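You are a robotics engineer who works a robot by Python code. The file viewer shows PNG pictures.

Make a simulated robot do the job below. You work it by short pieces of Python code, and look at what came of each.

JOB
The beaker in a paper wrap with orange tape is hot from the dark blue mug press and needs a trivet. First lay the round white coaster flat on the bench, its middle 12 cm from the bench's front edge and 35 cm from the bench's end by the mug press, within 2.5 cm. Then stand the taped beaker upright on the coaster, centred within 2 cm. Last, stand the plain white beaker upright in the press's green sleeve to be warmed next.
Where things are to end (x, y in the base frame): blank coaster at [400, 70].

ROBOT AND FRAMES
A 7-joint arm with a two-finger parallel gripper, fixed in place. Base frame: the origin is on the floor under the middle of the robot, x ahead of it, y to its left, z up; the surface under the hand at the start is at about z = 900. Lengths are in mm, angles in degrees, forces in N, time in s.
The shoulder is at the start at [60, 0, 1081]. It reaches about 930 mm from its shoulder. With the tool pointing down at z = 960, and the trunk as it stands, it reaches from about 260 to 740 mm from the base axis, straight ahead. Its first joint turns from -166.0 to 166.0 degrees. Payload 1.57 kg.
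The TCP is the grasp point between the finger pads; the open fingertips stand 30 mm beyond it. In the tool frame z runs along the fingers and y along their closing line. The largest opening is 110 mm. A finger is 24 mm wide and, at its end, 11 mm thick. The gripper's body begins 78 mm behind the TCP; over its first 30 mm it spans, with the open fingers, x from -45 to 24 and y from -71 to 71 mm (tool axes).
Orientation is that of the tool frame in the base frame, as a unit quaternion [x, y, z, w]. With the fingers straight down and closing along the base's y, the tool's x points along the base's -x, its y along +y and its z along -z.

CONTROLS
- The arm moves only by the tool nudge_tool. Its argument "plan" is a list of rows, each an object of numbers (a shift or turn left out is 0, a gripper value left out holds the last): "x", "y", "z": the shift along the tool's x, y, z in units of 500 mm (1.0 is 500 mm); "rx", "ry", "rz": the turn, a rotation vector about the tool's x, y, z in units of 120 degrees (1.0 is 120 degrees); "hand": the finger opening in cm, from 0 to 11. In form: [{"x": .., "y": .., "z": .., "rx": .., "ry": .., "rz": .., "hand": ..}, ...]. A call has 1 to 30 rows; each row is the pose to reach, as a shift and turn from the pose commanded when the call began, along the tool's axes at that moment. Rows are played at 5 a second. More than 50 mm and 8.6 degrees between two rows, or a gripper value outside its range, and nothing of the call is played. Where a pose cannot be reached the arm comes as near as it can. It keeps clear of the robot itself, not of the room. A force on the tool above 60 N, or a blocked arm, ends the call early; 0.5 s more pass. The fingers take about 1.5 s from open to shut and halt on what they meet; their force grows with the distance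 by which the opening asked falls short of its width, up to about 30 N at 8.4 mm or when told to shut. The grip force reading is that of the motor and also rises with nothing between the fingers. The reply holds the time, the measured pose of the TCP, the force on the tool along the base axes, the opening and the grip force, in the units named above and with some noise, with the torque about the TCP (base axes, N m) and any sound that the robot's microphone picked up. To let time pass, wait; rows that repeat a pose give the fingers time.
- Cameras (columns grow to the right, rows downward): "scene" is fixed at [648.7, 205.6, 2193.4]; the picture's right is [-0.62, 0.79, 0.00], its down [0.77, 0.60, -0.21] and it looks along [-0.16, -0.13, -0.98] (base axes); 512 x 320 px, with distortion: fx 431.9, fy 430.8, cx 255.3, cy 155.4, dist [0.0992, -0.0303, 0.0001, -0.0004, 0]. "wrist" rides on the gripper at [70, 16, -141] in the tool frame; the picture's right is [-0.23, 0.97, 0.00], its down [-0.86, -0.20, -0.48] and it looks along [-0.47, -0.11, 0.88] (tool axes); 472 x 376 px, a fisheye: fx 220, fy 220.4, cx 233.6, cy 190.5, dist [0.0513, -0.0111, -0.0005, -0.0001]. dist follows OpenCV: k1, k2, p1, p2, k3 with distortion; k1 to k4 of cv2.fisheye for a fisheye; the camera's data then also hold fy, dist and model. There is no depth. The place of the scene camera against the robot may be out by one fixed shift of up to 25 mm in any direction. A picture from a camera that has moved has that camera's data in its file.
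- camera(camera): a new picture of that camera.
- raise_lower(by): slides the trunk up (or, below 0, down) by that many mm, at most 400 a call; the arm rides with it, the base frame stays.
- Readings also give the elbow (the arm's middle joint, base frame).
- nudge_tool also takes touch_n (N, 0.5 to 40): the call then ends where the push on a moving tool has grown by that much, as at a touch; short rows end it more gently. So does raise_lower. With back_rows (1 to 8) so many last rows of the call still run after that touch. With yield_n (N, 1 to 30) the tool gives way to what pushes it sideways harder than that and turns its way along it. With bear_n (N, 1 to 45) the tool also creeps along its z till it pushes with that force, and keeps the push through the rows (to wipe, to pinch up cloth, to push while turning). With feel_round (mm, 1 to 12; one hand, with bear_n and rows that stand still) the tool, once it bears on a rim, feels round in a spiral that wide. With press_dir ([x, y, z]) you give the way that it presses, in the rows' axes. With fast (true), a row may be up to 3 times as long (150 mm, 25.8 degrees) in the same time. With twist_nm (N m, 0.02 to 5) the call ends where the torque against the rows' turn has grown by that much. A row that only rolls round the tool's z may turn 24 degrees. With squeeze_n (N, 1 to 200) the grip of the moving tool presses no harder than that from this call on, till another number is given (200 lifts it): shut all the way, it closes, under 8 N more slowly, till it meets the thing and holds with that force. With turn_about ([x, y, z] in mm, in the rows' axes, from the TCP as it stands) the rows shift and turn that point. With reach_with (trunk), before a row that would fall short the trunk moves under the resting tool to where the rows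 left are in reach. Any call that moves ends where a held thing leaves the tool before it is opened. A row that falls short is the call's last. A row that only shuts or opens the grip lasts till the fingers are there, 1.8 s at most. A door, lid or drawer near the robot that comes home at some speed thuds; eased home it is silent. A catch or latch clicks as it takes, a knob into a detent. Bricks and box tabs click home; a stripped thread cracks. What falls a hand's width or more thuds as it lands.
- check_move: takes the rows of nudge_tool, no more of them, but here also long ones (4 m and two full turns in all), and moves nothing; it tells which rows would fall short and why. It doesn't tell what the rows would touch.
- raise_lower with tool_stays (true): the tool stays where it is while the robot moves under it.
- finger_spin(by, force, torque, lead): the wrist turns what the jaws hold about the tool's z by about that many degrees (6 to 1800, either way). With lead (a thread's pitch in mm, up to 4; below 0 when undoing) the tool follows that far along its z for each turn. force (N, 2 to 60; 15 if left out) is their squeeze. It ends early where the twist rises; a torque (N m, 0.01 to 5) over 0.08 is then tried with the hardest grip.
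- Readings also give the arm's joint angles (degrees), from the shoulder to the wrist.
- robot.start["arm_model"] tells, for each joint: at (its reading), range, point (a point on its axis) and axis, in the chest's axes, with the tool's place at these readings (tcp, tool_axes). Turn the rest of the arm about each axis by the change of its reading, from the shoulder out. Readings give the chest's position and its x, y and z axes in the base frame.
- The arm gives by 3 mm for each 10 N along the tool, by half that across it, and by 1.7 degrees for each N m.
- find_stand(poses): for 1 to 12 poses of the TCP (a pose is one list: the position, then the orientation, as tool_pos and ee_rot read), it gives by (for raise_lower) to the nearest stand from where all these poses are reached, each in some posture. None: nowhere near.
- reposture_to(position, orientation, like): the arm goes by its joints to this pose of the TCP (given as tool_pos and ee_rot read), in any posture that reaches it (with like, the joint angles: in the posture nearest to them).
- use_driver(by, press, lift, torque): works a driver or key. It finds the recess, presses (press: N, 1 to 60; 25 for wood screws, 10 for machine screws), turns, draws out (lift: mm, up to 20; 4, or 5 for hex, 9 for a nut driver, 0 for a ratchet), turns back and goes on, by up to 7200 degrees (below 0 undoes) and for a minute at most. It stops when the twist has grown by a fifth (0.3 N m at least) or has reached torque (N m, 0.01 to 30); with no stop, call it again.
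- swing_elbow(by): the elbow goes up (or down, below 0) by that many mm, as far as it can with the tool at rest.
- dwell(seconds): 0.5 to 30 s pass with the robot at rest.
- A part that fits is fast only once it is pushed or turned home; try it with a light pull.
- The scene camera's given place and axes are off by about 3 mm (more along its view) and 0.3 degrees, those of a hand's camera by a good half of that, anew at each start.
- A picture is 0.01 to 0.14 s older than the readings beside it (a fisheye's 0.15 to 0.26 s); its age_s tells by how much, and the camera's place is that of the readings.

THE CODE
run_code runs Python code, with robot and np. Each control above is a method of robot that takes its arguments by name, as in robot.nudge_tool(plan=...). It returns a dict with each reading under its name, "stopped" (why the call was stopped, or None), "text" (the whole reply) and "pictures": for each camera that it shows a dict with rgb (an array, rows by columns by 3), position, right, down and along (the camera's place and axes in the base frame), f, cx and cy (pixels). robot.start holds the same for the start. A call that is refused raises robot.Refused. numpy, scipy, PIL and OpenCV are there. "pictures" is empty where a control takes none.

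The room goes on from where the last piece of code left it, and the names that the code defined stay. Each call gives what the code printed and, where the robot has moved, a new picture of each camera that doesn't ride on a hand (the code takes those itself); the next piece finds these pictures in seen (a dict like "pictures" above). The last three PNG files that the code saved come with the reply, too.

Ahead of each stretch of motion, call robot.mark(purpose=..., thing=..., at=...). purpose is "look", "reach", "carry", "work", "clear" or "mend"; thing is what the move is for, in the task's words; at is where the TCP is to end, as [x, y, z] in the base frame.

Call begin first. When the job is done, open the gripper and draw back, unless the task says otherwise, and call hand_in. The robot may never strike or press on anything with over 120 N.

Request:
begin()

```text
The code runs in /workdir/runs/start0.
time_s: 0.0
tool_pos: [447.6, -58.3, 1234.6]
ee_rot: [0.001, 1.0, 0.0, 0.001]
contact_force: [-0.4, -0.7, 0.3]
torque: [0.0, 0.0, -0.01]
finger_gap: 109.9
grip_force: 0.1
joint angles: [8.6, -2.1, 1.5, 83.5, -0.1, 97.1, -8.4]
elbow: [89.6, -4.3, 1393.6]
trunk travel left (down, up): [-488.0, 102.0]
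chest position: [0.2, 0.4, 1081.1]
chest axes: [[1.0, 0.0, 0.0], [0.0, 1.0, 0.0], [0.0, 0.0, 1.0]]
at 0 s; pictures: scene
```

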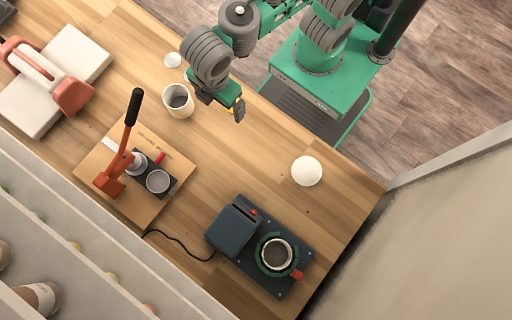

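```python
from PIL import Image
import cv2
print({k:v for k,v in robot.start.items() if k!='pictures'})
s=robot.camera(camera='scene'); w=robot.camera(camera='wrist')
S=s['pictures']['scene']; W=w['pictures']['wrist']
print({k:v for k,v in S.items() if k!='rgb'}); print({k:v for k,v in W.items() if k!='rgb'})
Image.fromarray(S['rgb']).resize((1536,960),Image.LANCZOS).save('s.png')
Image.fromarray(W['rgb']).resize((1416,1128),Image.LANCZOS).save('w.png')
```

```text
{'stopped': None, 'text': 'time_s: 0.0\ntool_pos: [447.6, -58.3, 1234.6]\nee_rot: [0.001, 1.0, 0.0, 0.001]\ncontact_force: [-0.4, -0.7, 0.3]\ntorque: [0.0, 0.0, -0.01]\nfinger_gap: 109.9\ngrip_force: 0.1\njoint angles: [8.6, -2.1, 1.5, 83.5, -0.1, 97.1, -8.4]\nelbow: [89.6, -4.3, 1393.6]\ntrunk travel left (down, up): [-488.0, 102.0]\nchest position: [0.2, 0.4, 1081.1]\nchest axes: [[1.0, 0.0, 0.0], [0.0, 1.0, 0.0], [0.0, 0.0, 1.0]]', 'time_s': 0.0, 'tool_pos': [447.6, -58.3, 1234.6], 'ee_rot': [0.001, 1.0, 0.0, 0.001], 'contact_force': [-0.4, -0.7, 0.3], 'torque': [0.0, 0.0, -0.01], 'finger_gap': 109.9, 'grip_force': 0.1, 'joint angles': [8.6, -2.1, 1.5, 83.5, -0.1, 97.1, -8.4], 'elbow': [89.6, -4.3, 1393.6], 'trunk travel left (down, up)': [-488.0, 102.0], 'chest position': [0.2, 0.4, 1081.1], 'chest axes': [[1.0, 0.0, 0.0], [0.0, 1.0, 0.0], [0.0, 0.0, 1.0]], 'arm_model': {'at': [8.56, -2.14, 1.52, 83.51, -0.12, 97.12, -8.44], 'range': [[-164.0, 164.0], [-84.0, 118.0], [-26.0, 95.0], [2.0, 147.0], [-84.0, 84.0], [-115.0, 115.0], [-172.0, 172.0]], 'point': [[60.0, 0.0, -164.0], [60.0, 0.0, 0.1], [54.2, 0.8, 156.4], [89.2, -4.4, 313.2], [372.1, -47.0, 386.3], [447.9, -58.3, 395.9], [447.9, -58.3, 325.9]], 'axis': [[0.0, 0.0, -1.0], [0.1488, 0.9889, 0.0], [0.1488, 0.9889, 0.0], [0.1488, 0.9889, 0.0], [0.1226,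 -0.0184, -0.9923], [0.1467, 0.9892, -0.0002], [0.0, -0.0002, -1.0]], 'slides': [False, False, False, False, False, False, False], 'tcp': [447.9, -58.3, 152.9], 'tool_axes': [[-1.0, 0.0, 0.0], [0.0, 1.0, -0.0002], [0.0, -0.0002, -1.0]]}}
{'position': array([ 648.7,  205.6, 2193.4]), 'right': array([-0.6152,  0.7883,  0.    ]), 'down': array([ 0.7712,  0.6019, -0.2074]), 'along': array([-0.1635, -0.1276, -0.9783]), 'f': 431.9, 'cx': 255.3, 'cy': 155.4, 'fy': 430.8, 'dist': array([ 0.0992, -0.0303,  0.0001, -0.0004,  0.    ]), 'model': 'radial', 'age_s': 0.096}
{'position': array([ 378.9,  -41.6, 1374.5]), 'right': array([ 0.2263,  0.974 , -0.0017]), 'down': array([ 0.8553, -0.1979,  0.4787]), 'along': array([ 0.466 , -0.1098, -0.878 ]), 'f': 220.0, 'cx': 233.6, 'cy': 190.5, 'fy': 220.4, 'dist': array([ 0.0513, -0.0111, -0.0005, -0.0001]), 'model': 'fisheye', 'age_s': 0.196}
at 0 s; pictures: s.png, w.png
```

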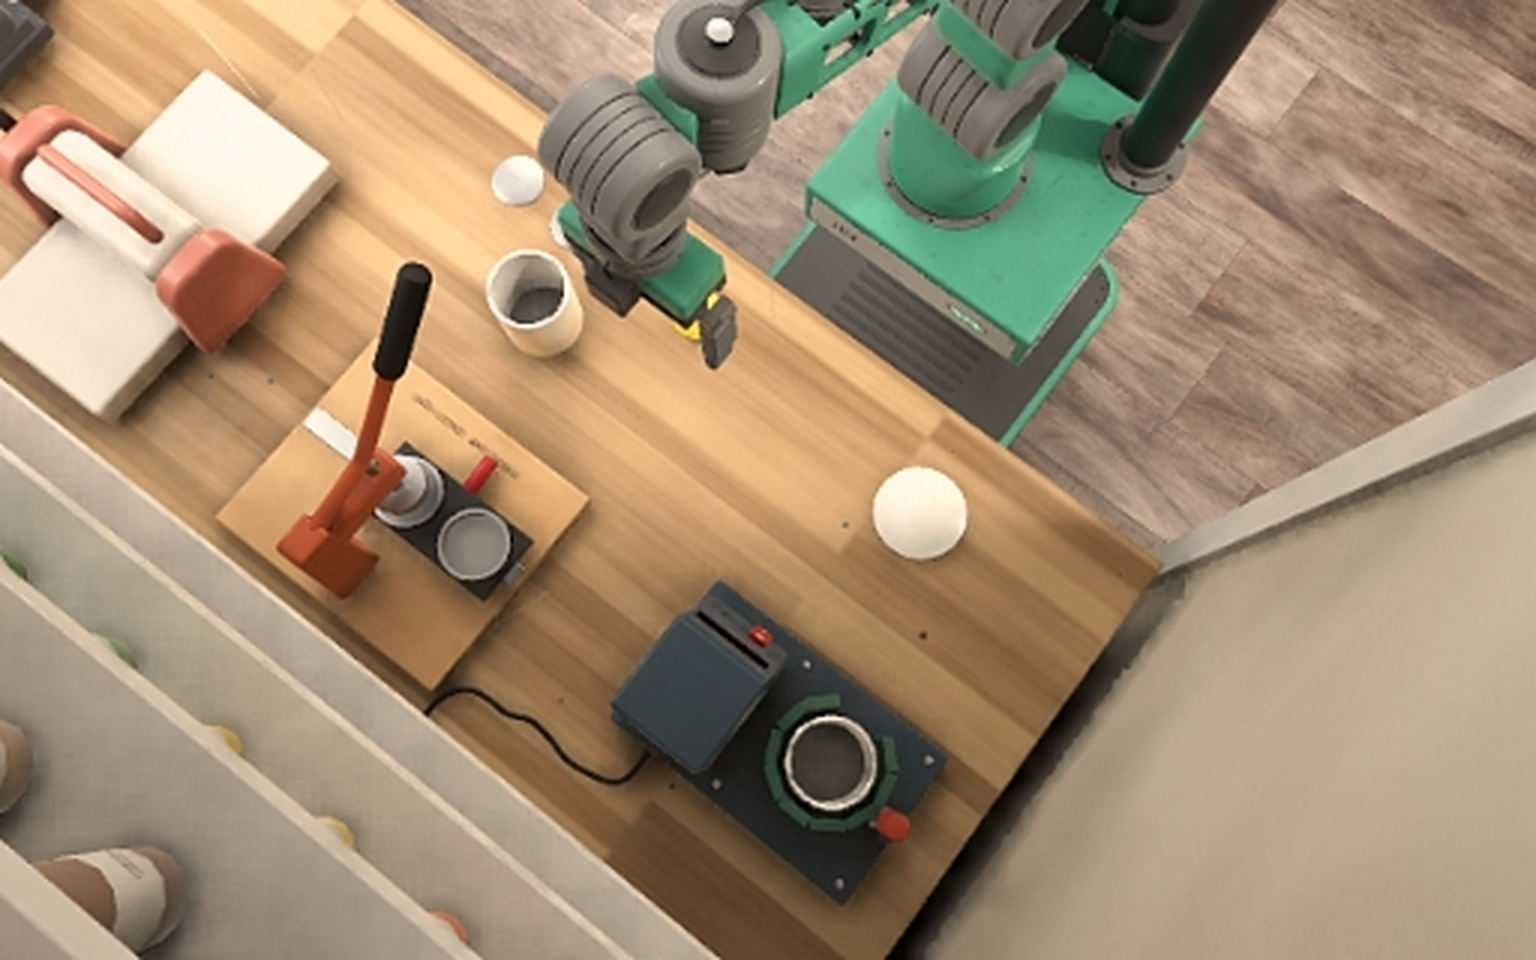

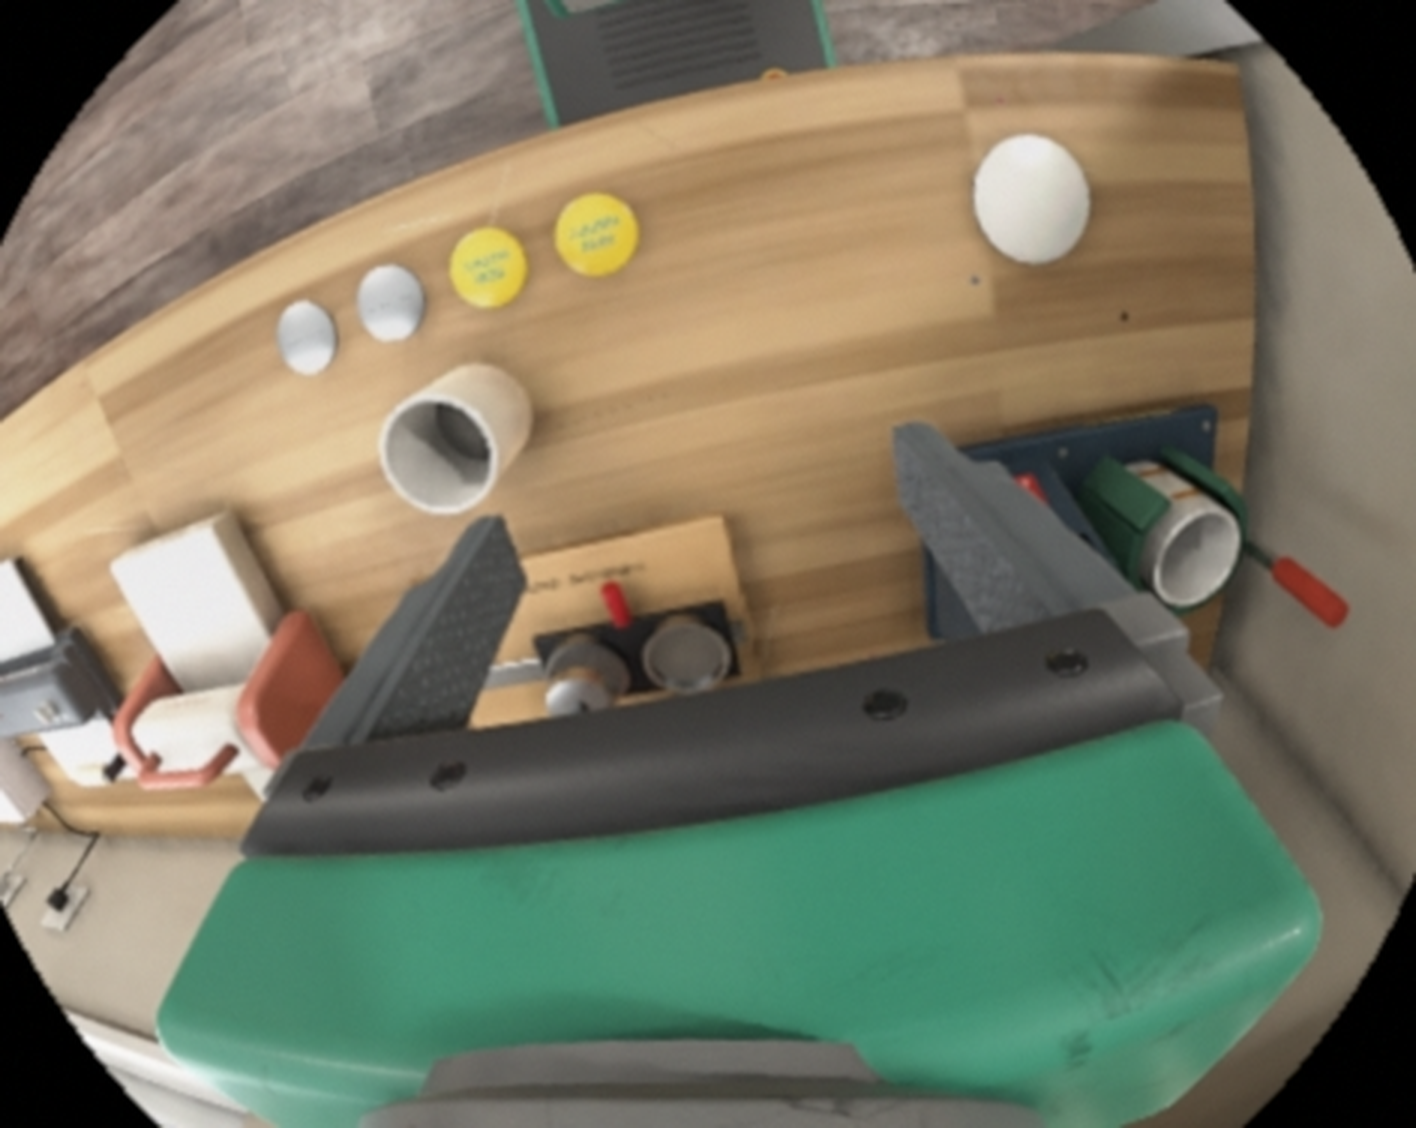

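```python
from scipy.spatial.transform import Rotation as Rot
from scipy.optimize import least_squares
def KK(C): return np.array([[C['f'],0,C['cx']],[0,C['fy'],C['cy']],[0,0,1.]])
def RR(C): return np.array([C['right'],C['down'],C['along']])
def ray(C,u,v):
    p=np.array([[[u,v]]],float)
    if C['model']=='fisheye': n=cv2.fisheye.undistortPoints(p,KK(C),np.array(C['dist'],float))
    else: n=cv2.undistortPoints(p,KK(C),np.array(C['dist'],float))
    d=RR(C).T@np.array([n[0,0,0],n[0,0,1],1]); return d/np.linalg.norm(d)
def onz(C,u,v,z):
    d=ray(C,u,v); return np.array(C['position'])+d*(z-C['position'][2])/d[2]
def proj(C,P):
    P=np.atleast_2d(P).astype(float); Q=(P-C['position'])@RR(C).T
    if C['model']=='fisheye':
        r=np.hypot(Q[:,0],Q[:,1]); th=np.arctan2(r,Q[:,2]); k=C['dist']
        td=th*(1+k[0]*th**2+k[1]*th**4+k[2]*th**6+k[3]*th**8)
        return np.c_[C['cx']+C['f']*td*Q[:,0]/r, C['cy']+C['fy']*td*Q[:,1]/r]
    o,_=cv2.projectPoints(Q,np.zeros(3),np.zeros(3),KK(C),np.array(C['dist'],float)); return o[:,0]
def tri(obs):
    A=np.zeros((3,3));b=np.zeros(3)
    for C,u,v in obs:
        d=ray(C,u,v);M=np.eye(3)-np.outer(d,d);A+=M;b+=M@C['position']
    P=np.linalg.solve(A,b)
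    return P,[np.linalg.norm(np.cross(P-C['position'],ray(C,u,v))) for C,u,v in obs]
def crop(C,box,k,name,pts=None):
    x0,y0,x1,y1=box
    im=np.array(Image.fromarray(C['rgb']).crop(box).resize(((x1-x0)*k,(y1-y0)*k),Image.BICUBIC))
    if pts is not None:
        for u,v in pts: cv2.circle(im,(int(round((u+.5-x0)*k)),int(round((v+.5-y0)*k))),1,(255,0,255),-1)
    Image.fromarray(im).save(name)
np.set_printoptions(precision=1,suppress=True)
f=lambda u,v:((u+.5)/3-.5,(v+.5)/3-.5)
for n,a,b in [('coaster',(919,512),(1031,199)),('corner',(1162,567),(1239,66)),('dot',(923,634),(1124,316)),('dot2',(845,524),(975,280)),('badge',(517,180),(307,337)),('plain top',(528,288),(440,455)),('taped top',(830,762),(1196,555)),('screw',(928,760),(1206,426)),('screw2',(807,664),(1062,452)),('handle',(895,826),(1338,612))]:
    print(n,tri([(S,*f(*a)),(W,*f(*b))]),onz(S,*f(*a),900),onz(W,*f(*b),900))
for p in [(400,2),(770,279),(1162,567),(890,955)]: print(onz(S,*f(*p),900))
crop(S,(195,180,335,310),8,'a.png'); crop(W,(340,120,460,230),9,'b.png'); crop(W,(310,30,380,100),12,'c.png')
```

```text
coaster (array([383.7, 185.8, 927.7]), [np.float64(3.51278825548172), np.float64(3.512788255481592)]) [374.5 186.8 900. ] [387.3 198.  900. ]
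corner (array([279.6, 406.5, 914.7]), [np.float64(4.236308951808305), np.float64(4.236308951808268)]) [270.9 409.4 900. ] [280.8 419.2 900. ]
dot (array([476.3, 260.5, 920.1]), [np.float64(2.996854328499032), np.float64(2.9968543284991833)]) [470.9 262.9 900. ] [483.2 272.  900. ]
dot2 (array([436.5, 135.7, 927. ]), [np.float64(1.8698092790986227), np.float64(1.869809279098562)]) [430.4 135.3 900. ] [441.6 145.3 900. ]
badge (array([ 353.7, -360.7,  897.2]), [np.float64(6.330848899045708), np.float64(6.330848899045868)]) [ 349.4 -364.4  900. ] [ 358.3 -353.4  900. ]
plain top (array([ 456. , -228.5, 1013.6]), [np.float64(6.961111744567408), np.float64(6.961111744567593)]) [ 434.8 -278.1  900. ] [ 482.1 -277.6  900. ]
taped top (array([ 628.4,  258.8, 1026.1]), [np.float64(0.69699467533123), np.float64(0.696994675331341)]) [625.6 265.1 900. ] [719.3 366.9 900. ]
screw (array([570.1, 333.2, 936.3]), [np.float64(2.702081210329205), np.float64(2.702081210329486)]) [565.5 338.5 900. ] [588.2 362.3 900. ]
screw2 (array([568.9, 189.8, 940.9]), [np.float64(1.6916997289906683), np.float64(1.6916997289906133)]) [565.  190.5 900. ] [588.2 210.3 900. ]
handle (array([ 637.8,  325. , 1115. ]), [np.float64(1.406425515176078), np.float64(1.4064255151761607)]) [634.3 349.8 900. ] [854.1 626.8 900. ]
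[ 269.9 -593.6  900. ]
[270.8 -85.2 900. ]
[270.9 409.4 900. ]
[729.4 414.3 900. ]
at 0 s; pictures: a.png, b.png, c.png
```

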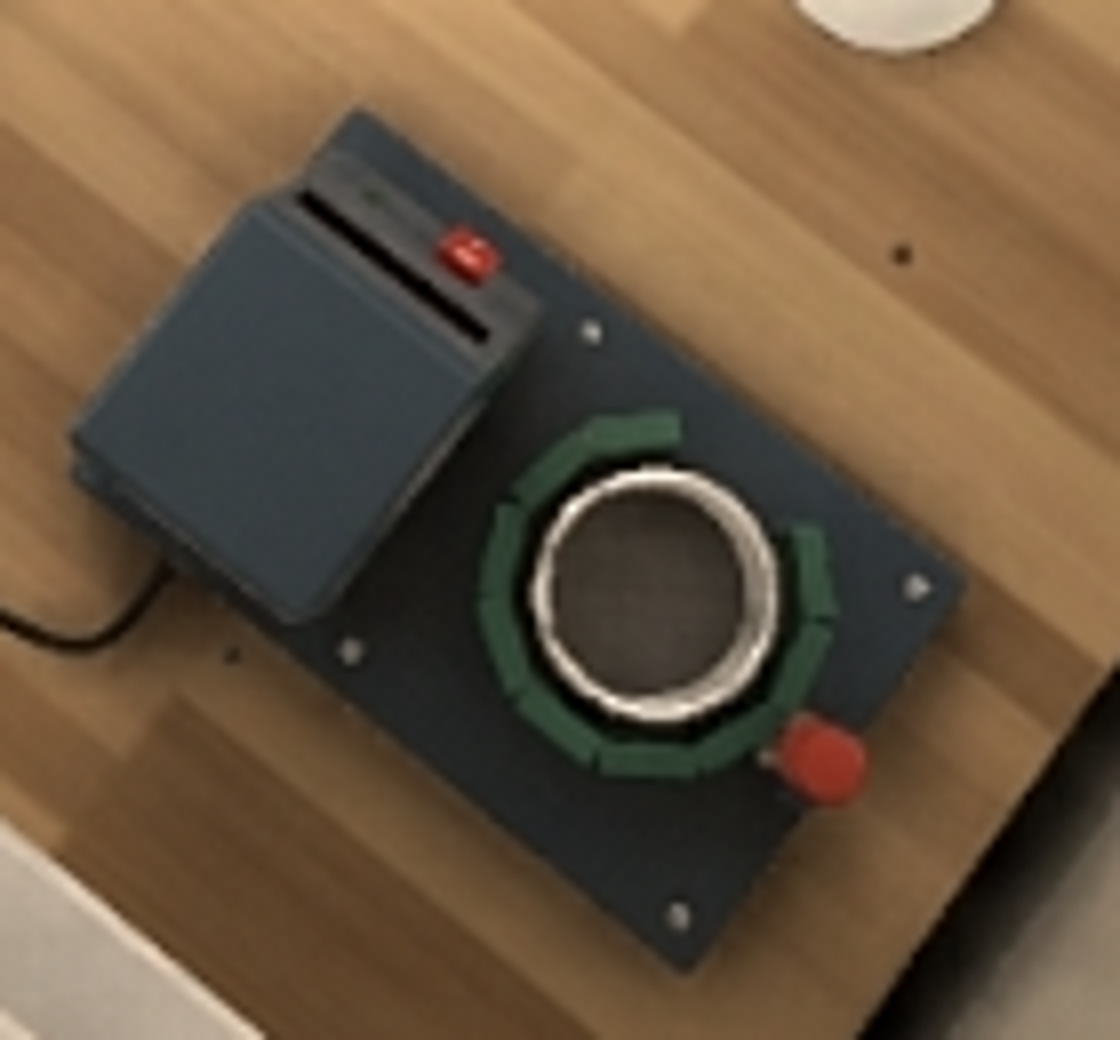

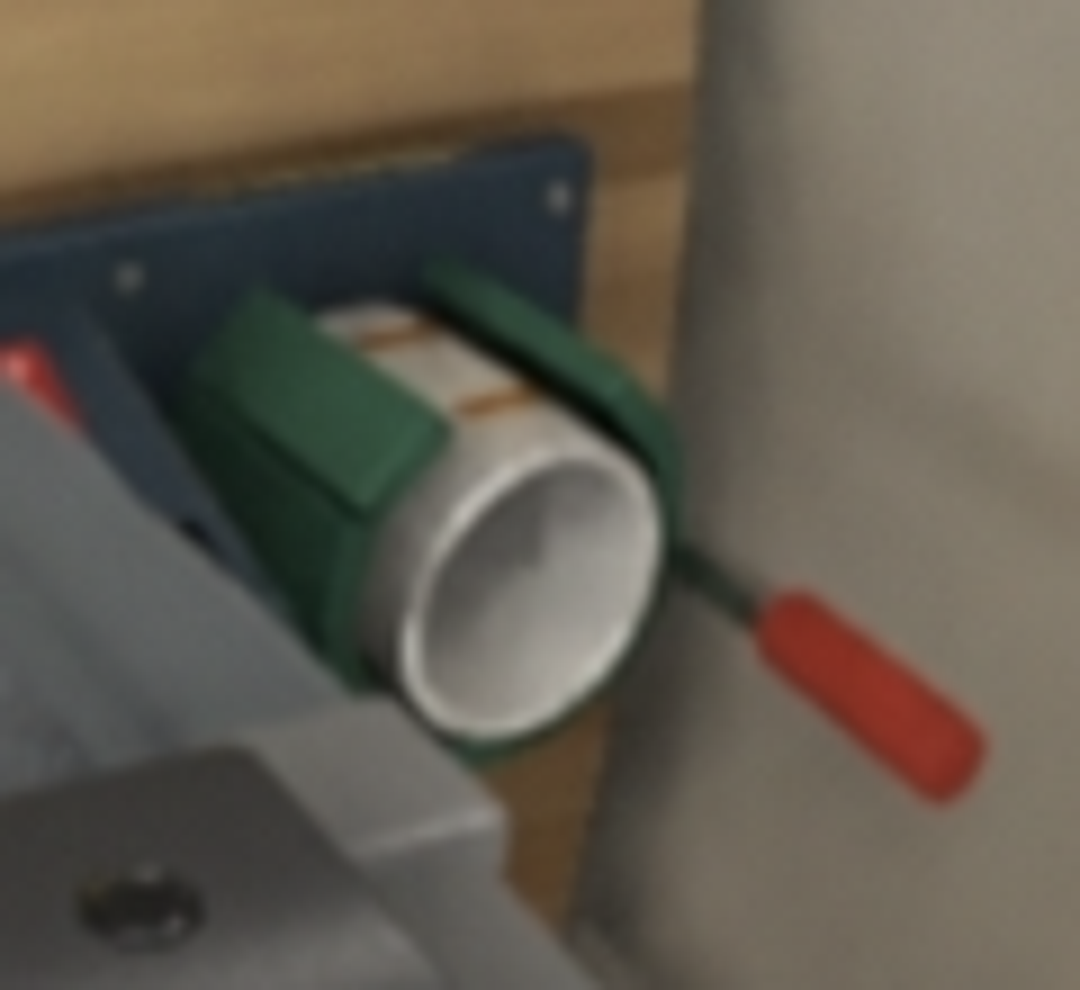

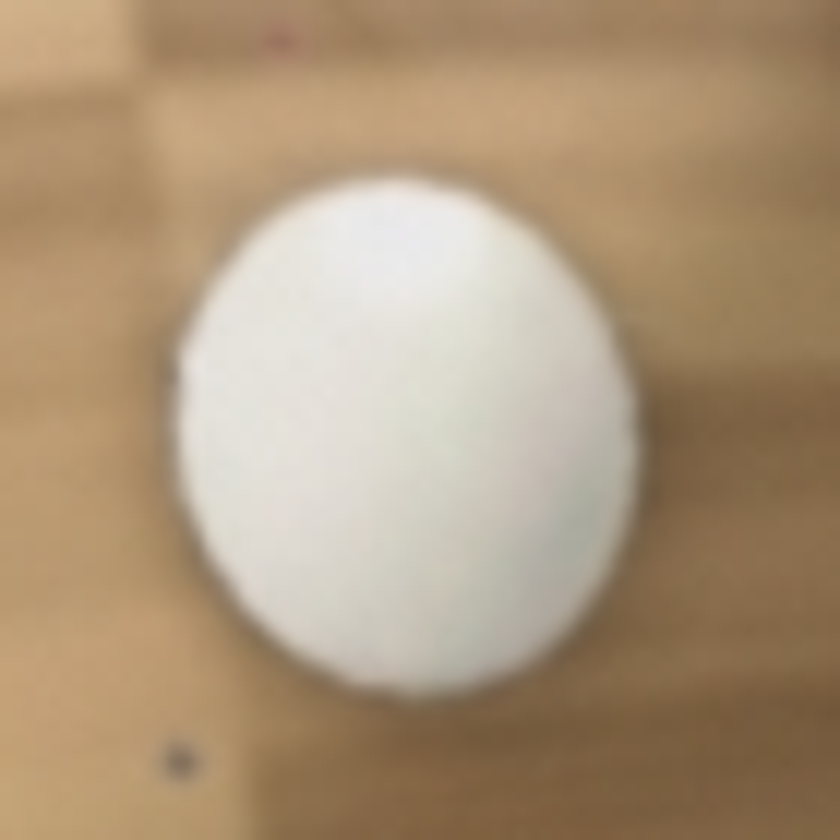

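```python
def avg(cam,n=6):
    L=[robot.camera(camera=cam)['pictures'][cam] for _ in range(n)]
    C=dict(L[-1]); C['rgb']=np.mean([l['rgb'] for l in L],0).round().astype(np.uint8)
    for k in ['position','right','down','along']: C[k]=np.mean([l[k] for l in L],0)
    return C
S0=avg('scene');W0=avg('wrist')
from scipy.ndimage import map_coordinates
def edges(C,c,r0,r1,ch=lambda a:a[...,2],sign=-1,n=60,angs=None):
    g=ch(C['rgb'].astype(float)); out=[]
    for a in (np.linspace(0,2*np.pi,n,endpoint=False) if angs is None else np.radians(angs)):
        r=np.arange(r0,r1,.1); u=c[0]+r*np.cos(a); v=c[1]+r*np.sin(a)
        p=map_coordinates(g,[v,u],order=3); d=np.gradient(p)*sign; i=np.argmax(d); out.append((u[i],v[i]))
    return np.array(out)
def circ(C,pts,z):
    P=np.array([onz(C,u,v,z)[:2] for u,v in pts])
    r=least_squares(lambda x:np.linalg.norm(P-x[:2],axis=1)-x[2],[*P.mean(0),40],loss='soft_l1')
    return r.x,round(float(np.std(r.fun)),2)
eS=edges(S0,f(919,512),11,21); eW=edges(W0,f(1031,199),14,26)
for z in (900,905,910): print(z,circ(S0,eS,z),circ(W0,eW,z))
bS=edges(S0,f(517,180),5,11); bW=edges(W0,f(307,337),6,15)
print(circ(S0,bS,904),circ(W0,bW,904))
crop(W0,(115,110,190,180),12,'a.png');crop(S0,(150,70,210,130),14,'b.png');crop(W0,(310,30,380,100),12,'c.png',eW)
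```

```text
900 (array([374.5, 187.3,  47.1]), 0.32) (array([387.3, 200. ,  47.2]), 0.25)
905 (array([375.6, 187.4,  46.9]), 0.32) (array([387.2, 197.4,  46.7]), 0.25)
910 (array([376.6, 187.4,  46.7]), 0.32) (array([387.1, 194.9,  46.2]), 0.25)
(array([ 349.6, -362.5,   27.3]), 0.72) (array([ 358.3, -352.8,   27.5]), 1.04)
at 0 s; pictures: a.png, b.png, c.png
```

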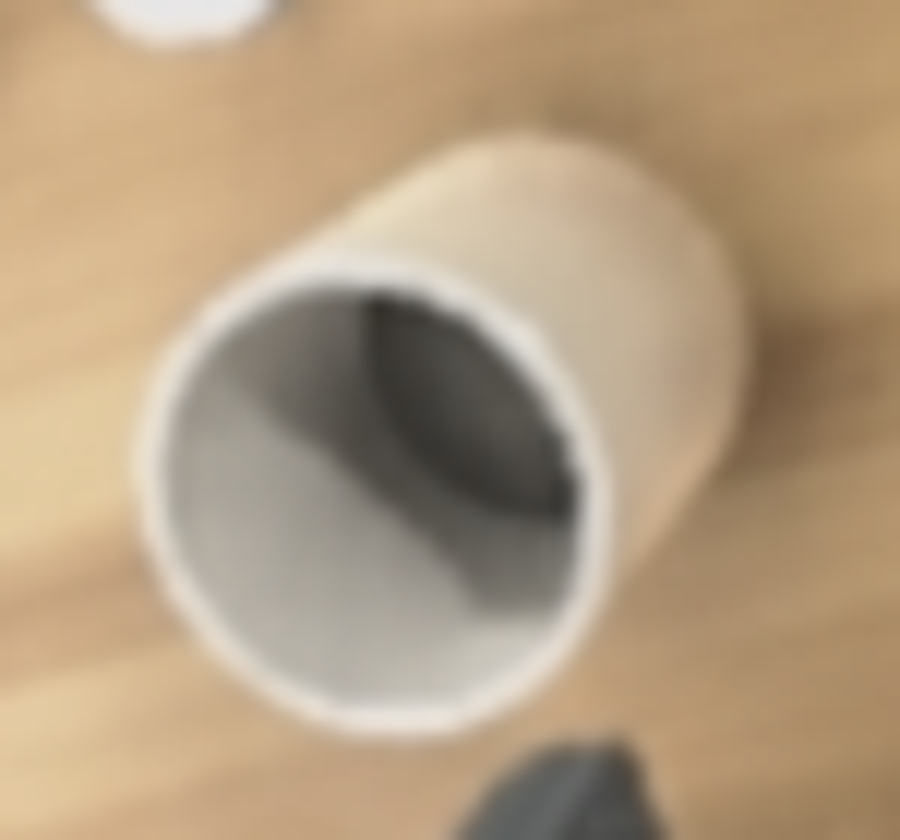

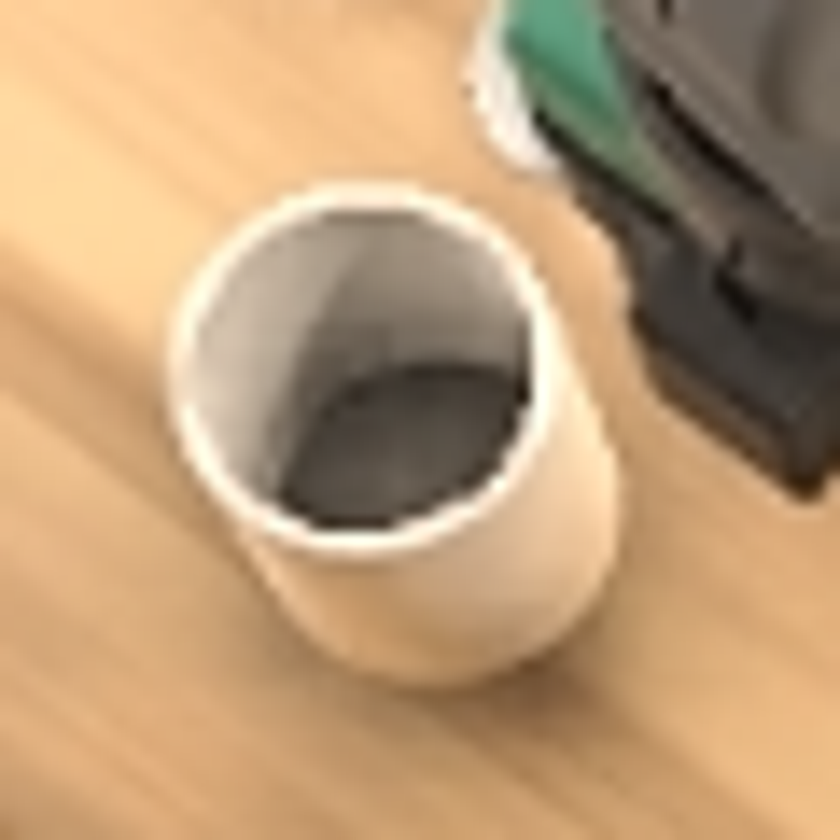

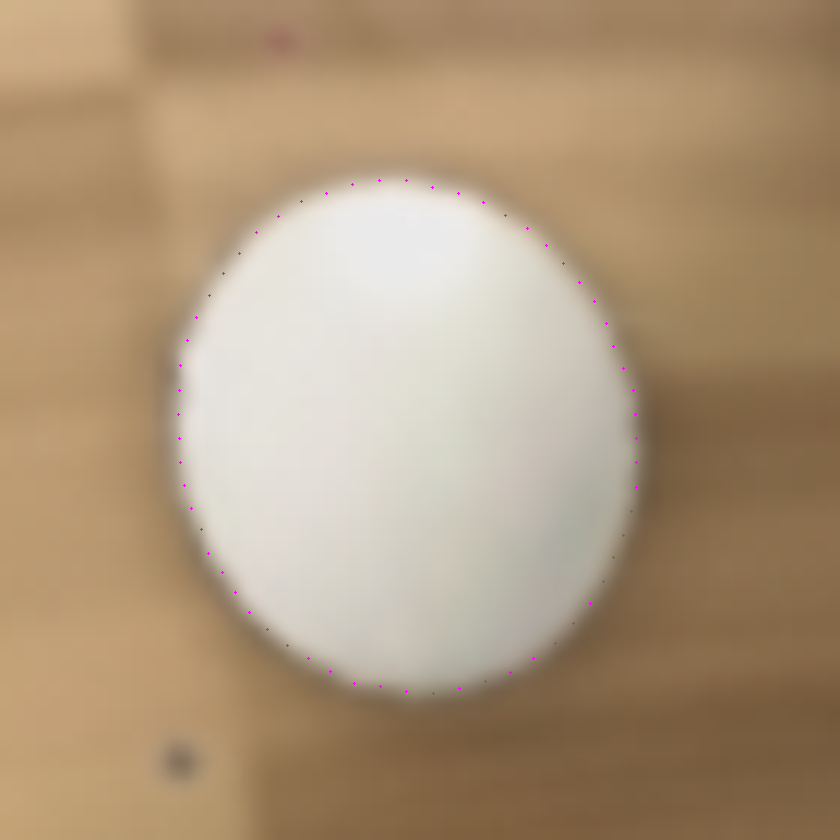

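```python
SH=np.array([10.5,9.8,0])
def fix(C):
    C=dict(C);C['position']=np.array(C['position'])+SH;return C
S1=fix(S0)
def ridge(C,c3,R,w=7,n=48,ch=lambda a:a[...,2],angs=None):
    g=ch(C['rgb'].astype(float));out=[]
    for a in (np.linspace(0,2*np.pi,n,endpoint=False) if angs is None else np.radians(angs)):
        r=np.arange(R-w,R+w,.2);P=np.c_[c3[0]+r*np.cos(a),c3[1]+r*np.sin(a),np.full(len(r),c3[2])]
        uv=proj(C,P);p=map_coordinates(g,[uv[:,1],uv[:,0]],order=3);out.append(uv[np.argmax(p)])
    return np.array(out)
def fit3(obs,x0):
    def res(x):
        return np.concatenate([np.linalg.norm(np.array([onz(C,u,v,x[2])[:2] for u,v in pts])-x[:2],axis=1)-x[3] for C,pts in obs])
    r=least_squares(res,x0,loss='soft_l1',f_scale=.5);return r.x,round(float(np.std(r.fun)),2)
for n,a,b in [('plain top',(528,288),(440,455)),('taped top',(830,762),(1196,558))]:
    P,e=tri([(S1,*f(*a)),(W0,*f(*b))]);print(n,P,e)
    p1=ridge(S1,onz(S1,*f(*a),P[2]),38);p2=ridge(W0,onz(W0,*f(*b),P[2]),38)
    x,e=fit3([(S1,p1),(W0,p2)],[*P,38]);print(x,e,circ(S1,p1,x[2]),circ(W0,p2,x[2]))
g=lambda box,k,u,v:((u+.5)/k-.5+box[0],(v+.5)/k-.5+box[1])
A=lambda u,v:g((195,180),8,u,v);B=lambda u,v:g((340,120),9,u,v)
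for n,a,b in [('screw',(917,587),(558,197)),('screw2',(591,331),(127,275)),('handle top',(826,765),(950,768)),('sleeve end outer',(679,409),(415,400)),('sleeve end in',(681,443),(450,432)),('sleeve end2',(822,523),(620,372)),('switch',(468,255),(15,368))]:
    print(n,tri([(S1,*A(*a)),(W0,*B(*b))]))
inner=[(681,443),(595,452),(523,503),(506,597),(528,683),(600,745),(695,745),(775,700),(805,615),(793,530)]
outer=[(679,409),(590,420),(500,497),(477,597),(507,700),(595,773),(700,778),(838,618),(822,523)]
print(circ(S1,[A(*p) for p in inner],1000),circ(S1,[A(*p) for p in outer],1000))
for p in [(255,205),(70,435),(295,622),(490,390)]:print(onz(S1,*A(*p),1010))
print(robot.start['arm_model'])
```

```text
plain top [ 461.3 -231.8  994.5] [np.float64(1.149659851124919), np.float64(1.14965985112493)]
[ 461.  -233.6  992.6   38.1] 0.38 (array([ 461. , -233.7,   38. ]), 0.4) (array([ 460.9, -233.6,   38.2]), 0.32)
taped top [ 638.8  269.  1015. ] [np.float64(0.9066278273162729), np.float64(0.9066278273164602)]
[ 638.1  269.5 1015.1   37.7] 0.81 (array([637.5, 269.9,  38. ]), 0.29) (array([638.5, 268.9,  37.3]), 0.63)
screw (array([577.9, 345.9, 919.8]), [np.float64(1.2367460199151967), np.float64(1.2367460199151503)])
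screw2 (array([577.7, 199.4, 921.5]), [np.float64(0.6732601999638687), np.float64(0.6732601999638675)])
handle top (array([ 648.8,  335.6, 1106.9]), [np.float64(1.3347246902671768), np.float64(1.3347246902671215)])
sleeve end outer (array([ 586.3,  238.8, 1000. ]), [np.float64(2.322841810758323), np.float64(2.322841810758272)])
sleeve end in (array([ 594.7,  246.5, 1004.5]), [np.float64(1.6582443225461834), np.float64(1.6582443225462382)])
sleeve end2 (array([ 587.2,  299.1, 1005.7]), [np.float64(2.3812948851358042), np.float64(2.381294885136018)])
switch (array([584. , 150.3, 952.6]), [np.float64(1.3092737802252379), np.float64(1.309273780225254)])
(array([638.3, 270.8,  51. ]), 0.99) (array([637.4, 271. ,  60.9]), 0.34)
[ 619.6   84.6 1010. ]
[ 717.6   84.  1010. ]
[ 718.7  181.6 1010. ]
[ 619.4  186.1 1010. ]
{'at': [8.56, -2.14, 1.52, 83.51, -0.12, 97.12, -8.44], 'range': [[-164.0, 164.0], [-84.0, 118.0], [-26.0, 95.0], [2.0, 147.0], [-84.0, 84.0], [-115.0, 115.0], [-172.0, 172.0]], 'point': [[60.0, 0.0, -164.0], [60.0, 0.0, 0.1], [54.2, 0.8, 156.4], [89.2, -4.4, 313.2], [372.1, -47.0, 386.3], [447.9, -58.3, 395.9], [447.9, -58.3, 325.9]], 'axis': [[0.0, 0.0, -1.0], [0.1488, 0.9889, 0.0], [0.1488, 0.9889, 0.0], [0.1488, 0.9889, 0.0], [0.1226, -0.0184, -0.9923], [0.1467, 0.9892, -0.0002], [0.0, -0.0002, -1.0]], 'slides': [False, False, False, False, False, False, False], 'tcp': [447.9, -58.3, 152.9], 'tool_axes': [[-1.0, 0.0, 0.0], [0.0, 1.0, -0.0002], [0.0, -0.0002, -1.0]]}
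at 0 s; pictures: none, as the robot has not moved
```

```python
for n,a,b in [('red peg',(488,462),(610,590)),('die',(473,543),(686,655)),('board corner',(589,498),(722,517))]:
    print(n,tri([(S1,*f(*a)),(W0,*f(*b))]))
print('board',[onz(S1,*f(*p),918) for p in [(589,498),(432,690),(219,519)]])
print('ram',onz(S1,*f(*(408,490)),960), onz(W0,*f(587,665),960))
for z in (1100,1150,1200,1250,1300): print(z,onz(S1,*f(414,275),z),onz(S1,*f(390,372),z))
def Rz(yaw): return Rot.from_euler('z',yaw,degrees=True)*Rot.from_quat([0,1,0,0])
cmdP=np.array([447.8,-58.3,1234.3]);cmdR=Rz(0);cmdYaw=0.
def row(P,R,hand=None):
    d=cmdR.inv().apply(np.array(P)-cmdP)/500; rv=np.degrees((cmdR.inv()*R).as_rotvec())/120
    o=dict(x=d[0],y=d[1],z=d[2],rx=rv[0],ry=rv[1],rz=rv[2])
    if hand is not None:o['hand']=hand/10
    return {k:float(v) for k,v in o.items()}
for yaw in (90,-90):
    print(yaw,Rz(yaw).as_matrix().T)
    print(robot.check_move(plan=[row(p,Rz(yaw)) for p in [(387,197,1010),(387,197,931),(400,70,931),(638,270,1170),(638,270,1033),(638,270,1170),(400,70,1020),(461,-233,1013)]])['text'])
```

```text
red peg (array([ 614.2, -171.1,  929.3]), [np.float64(0.09473251309867643), np.float64(0.09473251309866078)])
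die (array([ 684.9, -127.5,  934.1]), [np.float64(0.7938809650631476), np.float64(0.7938809650630368)])
board corner (array([580.1, -73. , 913.5]), [np.float64(0.36014721432981506), np.float64(0.3601472143298359)])
board [array([580.2, -71.7, 918. ]), array([817.4, -69.7, 918. ]), array([ 817.9, -342.7,  918. ])]
ram [ 683.2 -203.8  960. ] [ 659.1 -200.1  960. ]
1100 [ 531.  -279.5 1100. ] [ 611.  -237.4 1100. ]
1150 [ 536.8 -256.9 1150. ] [ 613.2 -216.7 1150. ]
1200 [ 542.7 -234.3 1200. ] [ 615.4 -196.  1200. ]
1250 [ 548.6 -211.6 1250. ] [ 617.6 -175.3 1250. ]
1300 [ 554.4 -189.  1300. ] [ 619.8 -154.6 1300. ]
90 [[-0. -1. -0.]
 [-1.  0.  0.]
 [ 0.  0. -1.]]
would fall short: row 4, 5, 6 (row 4: the arm is stretched; short by 30.0 mm and 0.0 degrees; another posture of the arm reaches the last pose; with reach_with the robot looks for a place from which the rows are in reach)
-90 [[-0.  1.  0.]
 [ 1.  0.  0.]
 [ 0.  0. -1.]]
would fall short: row 4, 5, 6 (row 4: the arm is stretched; short by 30.0 mm and 0.0 degrees; another posture of the arm reaches the last pose; with reach_with the robot looks for a place from which the rows are in reach)
at 0 s; pictures: scene
```

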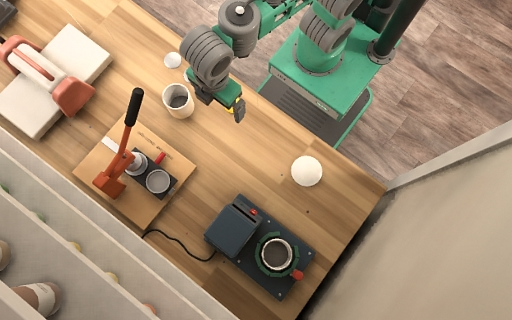

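```python
for yaw in (90,-90):
    q=list(Rz(yaw).as_quat())
    ps=[(387,197,1010),(387,197,930),(400,70,930),(638,270,1140),(638,270,1030),(400,70,1020),(461,-233,1010)]
    print(robot.find_stand(poses=[list(map(float,p))+[float(a) for a in q] for p in ps])['text'])
for z in (1030,1060,1090,1110,1130):
    print(z,robot.check_move(plan=[row((550,220,1100),Rz(90)),row((638,270,z),Rz(90))])['text'])
AM=robot.start['arm_model']
def fk(q,chest):
    R=np.eye(3);t=np.zeros(3);pts=[]
    for i in range(7):
        a=np.array(AM['axis'][i]);p=np.array(AM['point'][i]);Ri=Rot.from_rotvec(a/np.linalg.norm(a)*np.radians(q[i]-AM['at'][i])).as_matrix()
        pts.append(R@p+t+chest); t=R@(p-Ri@p)+t;R=R@Ri
    return R@np.array(AM['tcp'])+t+chest,R@np.array(AM['tool_axes']).T,np.array(pts)
def ik(P,R,chest,q0):
    lo,hi=np.array(AM['range']).T
    def res(q):
        p,r,_=fk(q,chest);return np.r_[p-P,300*Rot.from_matrix(r@R.as_matrix().T).as_rotvec(),.01*(q-q0)]
    r=least_squares(res,q0,bounds=(lo,hi));return r.x,np.linalg.norm(r.fun[:6])
for dz in (0,60,90):
    q=np.array(AM['at'])
    for p in ps:
        q,e=ik(np.array(p),Rz(90),np.array([0,0,1081+dz]),q);print(dz,p,q,round(e,1))
```

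```text
by: None
by: None
1030 every row is in reach
1060 every row is in reach
1090 every row is in reach
1110 would fall short: row 2 (row 2: the arm is stretched; short by 7.0 mm and 0.0 degrees; the last pose is in reach with the trunk moved by 50.0 mm; with reach_with the robot looks for a place from which the rows are in reach)
1130 would fall short: row 2 (row 2: the arm is stretched; short by 15.0 mm and 0.0 degrees; the last pose is in reach with the trunk moved by 50.0 mm; with reach_with the robot looks for a place from which the rows are in reach)
0 (387, 197, 1010) [-31.1  -8.6  16.3 108.9   0.   63.4 -58.9] 0.0
0 (387, 197, 930) [-31.1  -4.5  21.7 111.4   0.   51.3 -58.9] 0.0
0 (400, 70, 930) [-11.6 -10.6  22.1 118.2   0.   50.3 -78.4] 0.0
0 (638, 270, 1140) [-25.   64.4 -13.3  19.1  -0.  108.3 -64.9] 13.4
0 (638, 270, 1030) [-25.1  51.6  -1.2  41.7   0.1  87.9 -65.1] 0.0
0 (400, 70, 1020) [-11.6 -11.4   8.6 118.9   0.   63.9 -78.4] 0.0
0 (461, -233, 1010) [  30.1   10.7    7.    96.9    0.    65.5 -120.2] 0.0
60 (387, 197, 1010) [-31.1  -6.   20.7 110.9   0.   54.4 -58.9] 0.0
60 (387, 197, 930) [-31.1   0.4  26.2 110.9   0.   42.5 -58.9] 0.0
60 (400, 70, 930) [-11.6  -5.4  26.8 117.7   0.   40.8 -78.4] 0.0
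60 (638, 270, 1140) [-25.   57.8  -7.6  32.1  -0.   97.8 -64.9] 0.0
60 (638, 270, 1030) [-25.   50.5   2.1  48.3   0.   79.2 -65. ] 0.0
60 (400, 70, 1020) [-11.6  -8.1  11.9 122.    0.   54.2 -78.4] 0.0
60 (461, -233, 1010) [  30.1   13.5    9.7   99.5    0.    57.2 -120.2] 0.0
90 (387, 197, 1010) [-31.1  -4.1  23.  111.2   0.   49.9 -58.9] 0.0
90 (387, 197, 930) [-31.1   3.4  28.5 109.9   0.   38.3 -58.9] 0.0
90 (400, 70, 930) [-11.6  -2.1  29.3 116.7   0.   36.2 -78.4] 0.0
90 (638, 270, 1140) [-25.   53.4  -3.9  39.1  -0.1  91.3 -64.9] 0.0
90 (638, 270, 1030) [-25.   50.8   4.   49.8   0.   75.5 -65. ] 0.0
90 (400, 70, 1020) [-11.6  -6.   14.2 122.6   0.   49.3 -78.4] 0.0
90 (461, -233, 1010) [  30.1   15.3   11.6   99.9    0.    53.3 -120.2] 0.0
at 0 s; pictures: scene
```

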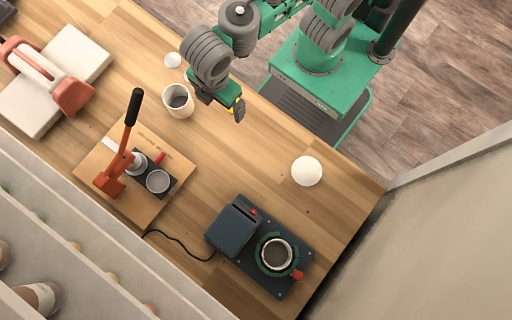

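```python
q=[float(a) for a in Rz(90).as_quat()]
for p in ps: print(p,robot.find_stand(poses=[list(map(float,p))+q])['text'])
print(robot.find_stand(poses=[list(map(float,p))+q for p in ps[3:]])['text'])
print(robot.check_move(plan=[row(p,Rz(90)) for p in [(387,197,1010),(387,197,925),(400,70,925)]])['text'])
```

```text
(387, 197, 1010) by: 0.0
(387, 197, 930) by: 0.0
(400, 70, 930) by: 0.0
(638, 270, 1140) by: None
(638, 270, 1030) by: 100.0
(400, 70, 1020) by: 0.0
(461, -233, 1010) by: 0.0
by: None
every row is in reach
at 0 s; pictures: scene
```

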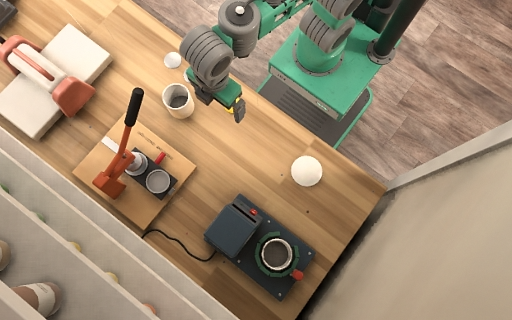

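```python
def show(r):
    print({k:r[k] for k in ['time_s','tool_pos','ee_rot','contact_force','torque','finger_gap','grip_force','stopped','chest position'] if k in r})
    ex=[l for l in r['text'].split('\n') if not l.split(':')[0] in r]
    if ex: print(ex)
def dense(pts,rad):
    pts=[np.array(p,float) for p in pts];out=[pts[0]]
    rad=[rad]*len(pts) if np.isscalar(rad) else [0]+list(rad)
    for i in range(1,len(pts)-1):
        a,b,c=pts[i-1:i+2];la=np.linalg.norm(a-b);lc=np.linalg.norm(c-b)
        p=b+(a-b)/la*min(rad[i],la*(1 if i==1 else .5));q=b+(c-b)/lc*min(rad[i],lc*(1 if i==len(pts)-2 else .5))
        out+=[(1-t)**2*p+2*t*(1-t)*b+t*t*q for t in np.linspace(0,1,20)]
    return np.array(out+[pts[-1]])
def prof(t,a=.3):
    tt=np.linspace(0,1,1001);v=np.clip(np.minimum(tt,1-tt)/a,0,1);v=np.sin(v*np.pi/2);s=np.cumsum(v);return np.interp(t,tt,s/s[-1])
def mkplan(pts,yaw=None,step=42,rad=40,hand=None,nmin=3):
    yaw=cmdYaw if yaw is None else yaw
    D=dense([cmdP]+list(pts),rad);L=np.r_[0,np.cumsum(np.linalg.norm(np.diff(D,axis=0),axis=1))]
    for n in range(nmin,31):
        s=prof(np.arange(n+1)/n);m=np.diff(s).max()
        if m*L[-1]<=step and m*abs(yaw-cmdYaw)<=8.2:break
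    P=np.array([[np.interp(x*L[-1],L,D[:,k]) for k in range(3)] for x in s[1:]])
    return [row(p,Rz(cmdYaw+(yaw-cmdYaw)*x),hand(x,p) if callable(hand) else hand) for p,x in zip(P,s[1:])],P,yaw
def go(pts,yaw=None,step=42,rad=40,hand=None,nmin=3,**kw):
    global cmdP,cmdR,cmdYaw,last
    plan,P,yaw=mkplan(pts,yaw,step,rad,hand,nmin)
    r=robot.nudge_tool(plan=plan,**kw);last=r;show(r)
    cmdP=P[-1].copy();cmdYaw=yaw;cmdR=Rz(yaw)
    if r['stopped'] or np.linalg.norm(cmdP-r['tool_pos'])>2.5:
        print('resync',cmdP);cmdP=np.array(r['tool_pos'],float)
    return r
def grip(h,**kw):
    global last
    last=robot.nudge_tool(plan=[{'hand':h/10}],**kw);show(last);return last
robot.mark(purpose='reach',thing='round white coaster',at=[387,197,931])
go([(387,197,1060),(387,197,985)],yaw=90,rad=75)
W1=avg('wrist');print(W1['position'])
Image.fromarray(W1['rgb']).resize((1416,1128),Image.LANCZOS).save('w.png')
```

```text
{'time_s': 3.5, 'tool_pos': [387.6, 197.2, 985.5], 'ee_rot': [0.708, -0.706, 0.001, 0.002], 'contact_force': [0.1, -0.1, -0.1], 'torque': [0.01, -0.02, -0.02], 'finger_gap': 109.9, 'grip_force': 0.0, 'stopped': None, 'chest position': [0.2, 0.5, 1081.1]}
[ 372.6  127.1 1124.8]
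at 3 s; pictures: scene, w.png
```

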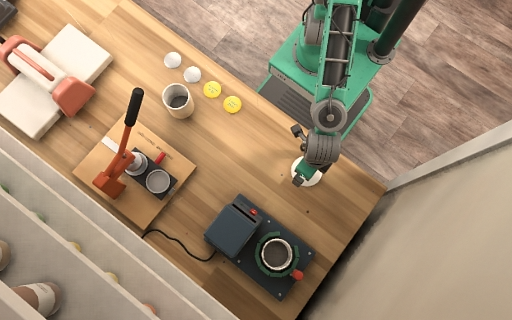

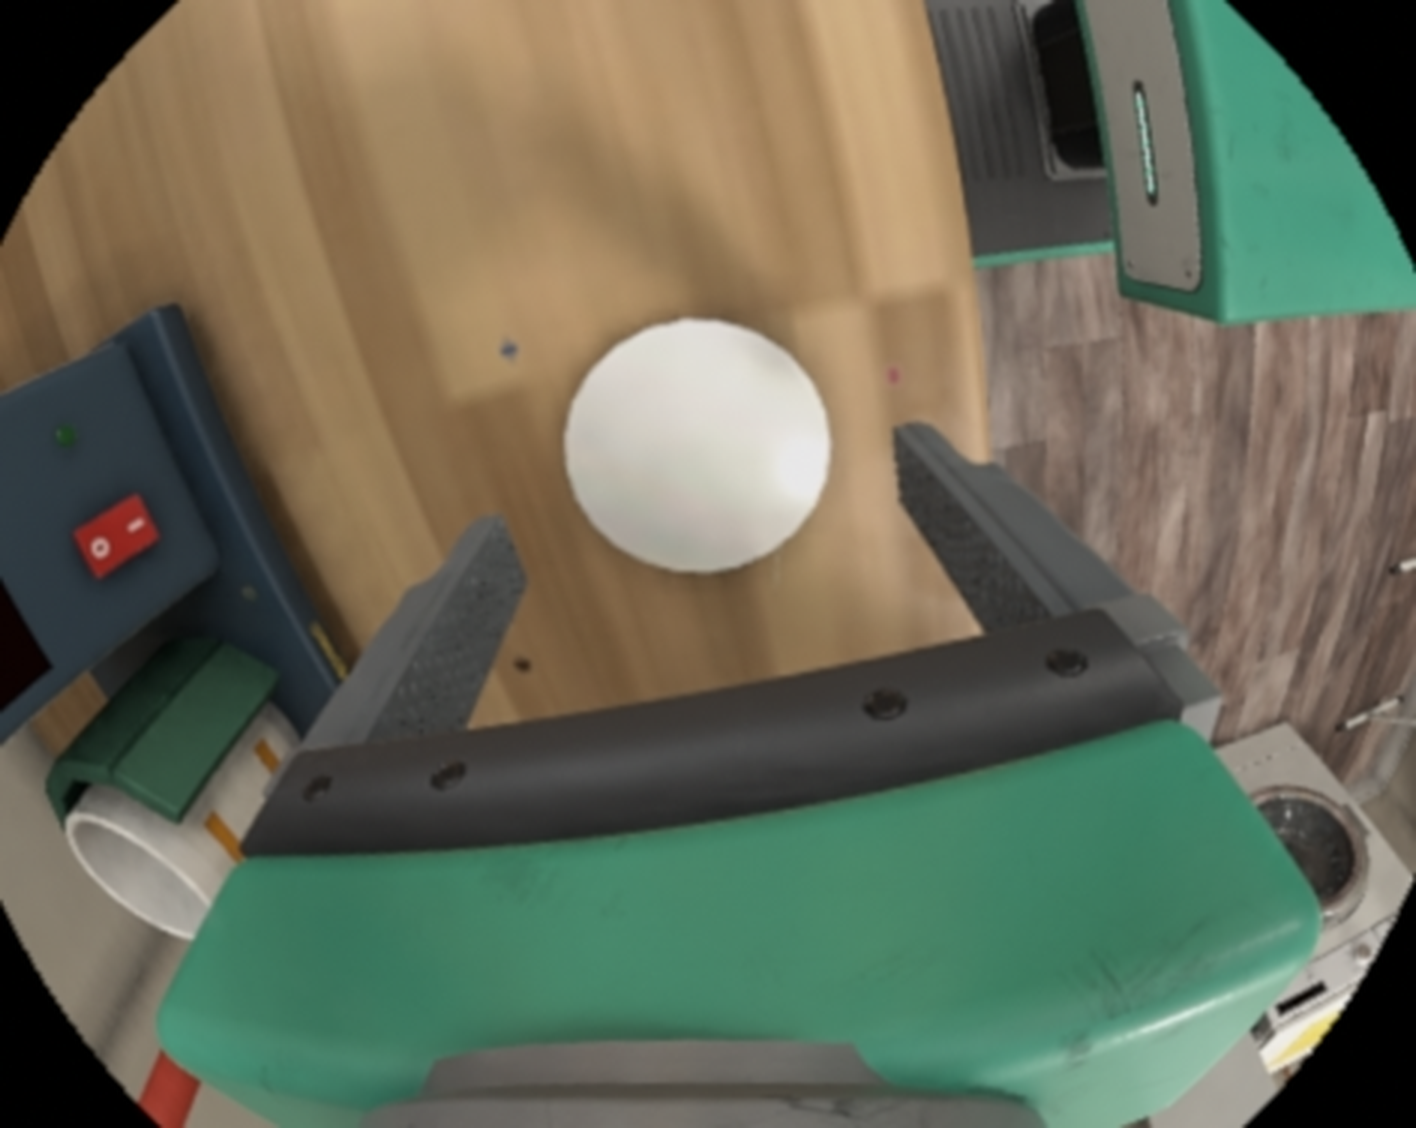

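```python
eW1=edges(W1,f(697,445),36,50)
for z in (900,903,906,910): print(z,circ(W1,eW1,z),circ(W0,eW,z))
print(fit3([(W1,eW1),(W0,eW)],[387,197,905,46]))
Cc=lambda u,v:g((310,30),12,u,v)
for n,a,b in [('dot',f(1124,316),f(522,664)),('dot2',Cc(181,761),f(509,349)),('pink',Cc(280,41),f(894,375)),('screw2',B(127,275),f(249,593)),('sleeve end in',B(450,432),f(178,819)),('sleeve end bot',B(260,283),f(278,677))]:
    print(n,tri([(W0,*a),(W1,*b)]),onz(W0,*a,900),onz(W1,*b,900))
print([onz(W1,*f(*p),900) for p in [(925,5),(973,265),(990,440)]])
p3=ridge(W1,np.array([638,270,1015]),38,w=10,angs=np.arange(-130,70,8))
print(fit3([(W1,p3),(W0,p2),(S1,p1)],[638,270,1015,38]))
crop(W1,(0,195,120,330),8,'a.png',p3);crop(W1,(175,95,290,205),9,'b.png')
```

```text
900 (array([390.5, 198.6,  47.6]), 0.16) (array([387.3, 200. ,  47.2]), 0.25)
903 (array([390.3, 197.6,  46.9]), 0.16) (array([387.3, 198.4,  46.9]), 0.25)
906 (array([390.1, 196.7,  46.3]), 0.16) (array([387.2, 196.9,  46.6]), 0.25)
910 (array([389.7, 195.4,  45.5]), 0.16) (array([387.1, 194.9,  46.2]), 0.25)
(array([388.5, 195.8, 908.5,  46.1]), 1.01)
dot (array([481.7, 267.5, 906.8]), [np.float64(0.016444372104854957), np.float64(0.016444372104920345)]) [483.2 272.  900. ] [485.  271.9 900. ]
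dot2 (array([442.3, 144.8, 903.3]), [np.float64(1.442359701129217), np.float64(1.4423597011293063)]) [441.5 145.2 900. ] [444.6 145.8 900. ]
pink (array([314.3, 186.5, 895.9]), [np.float64(1.5952026050107297), np.float64(1.595202605010792)]) [313.5 185.4 900. ] [316.8 184.6 900. ]
screw2 (array([577.5, 199. , 924.5]), [np.float64(1.5211681858579518), np.float64(1.5211681858580155)]) [587.6 210.3 900. ] [603.9 209.5 900. ]
sleeve end in (array([ 596.4,  246.7, 1003.8]), [np.float64(0.7162101678180771), np.float64(0.7162101678181007)]) [657.1 326.3 900. ] [789.5 351.2 900. ]
sleeve end bot (array([585.2, 238.5, 927.2]), [np.float64(1.4398957527057488), np.float64(1.4398957527058074)]) [597.3 253.8 900. ] [615.6 255.7 900. ]
[array([283.5,  60.4, 900. ]), array([283.2, 150.8, 900. ]), array([282.6, 215.3, 900. ])]
(array([ 637.6,  269.5, 1016.7,   37.7]), 1.22)
at 3 s; pictures: a.png, b.png
```

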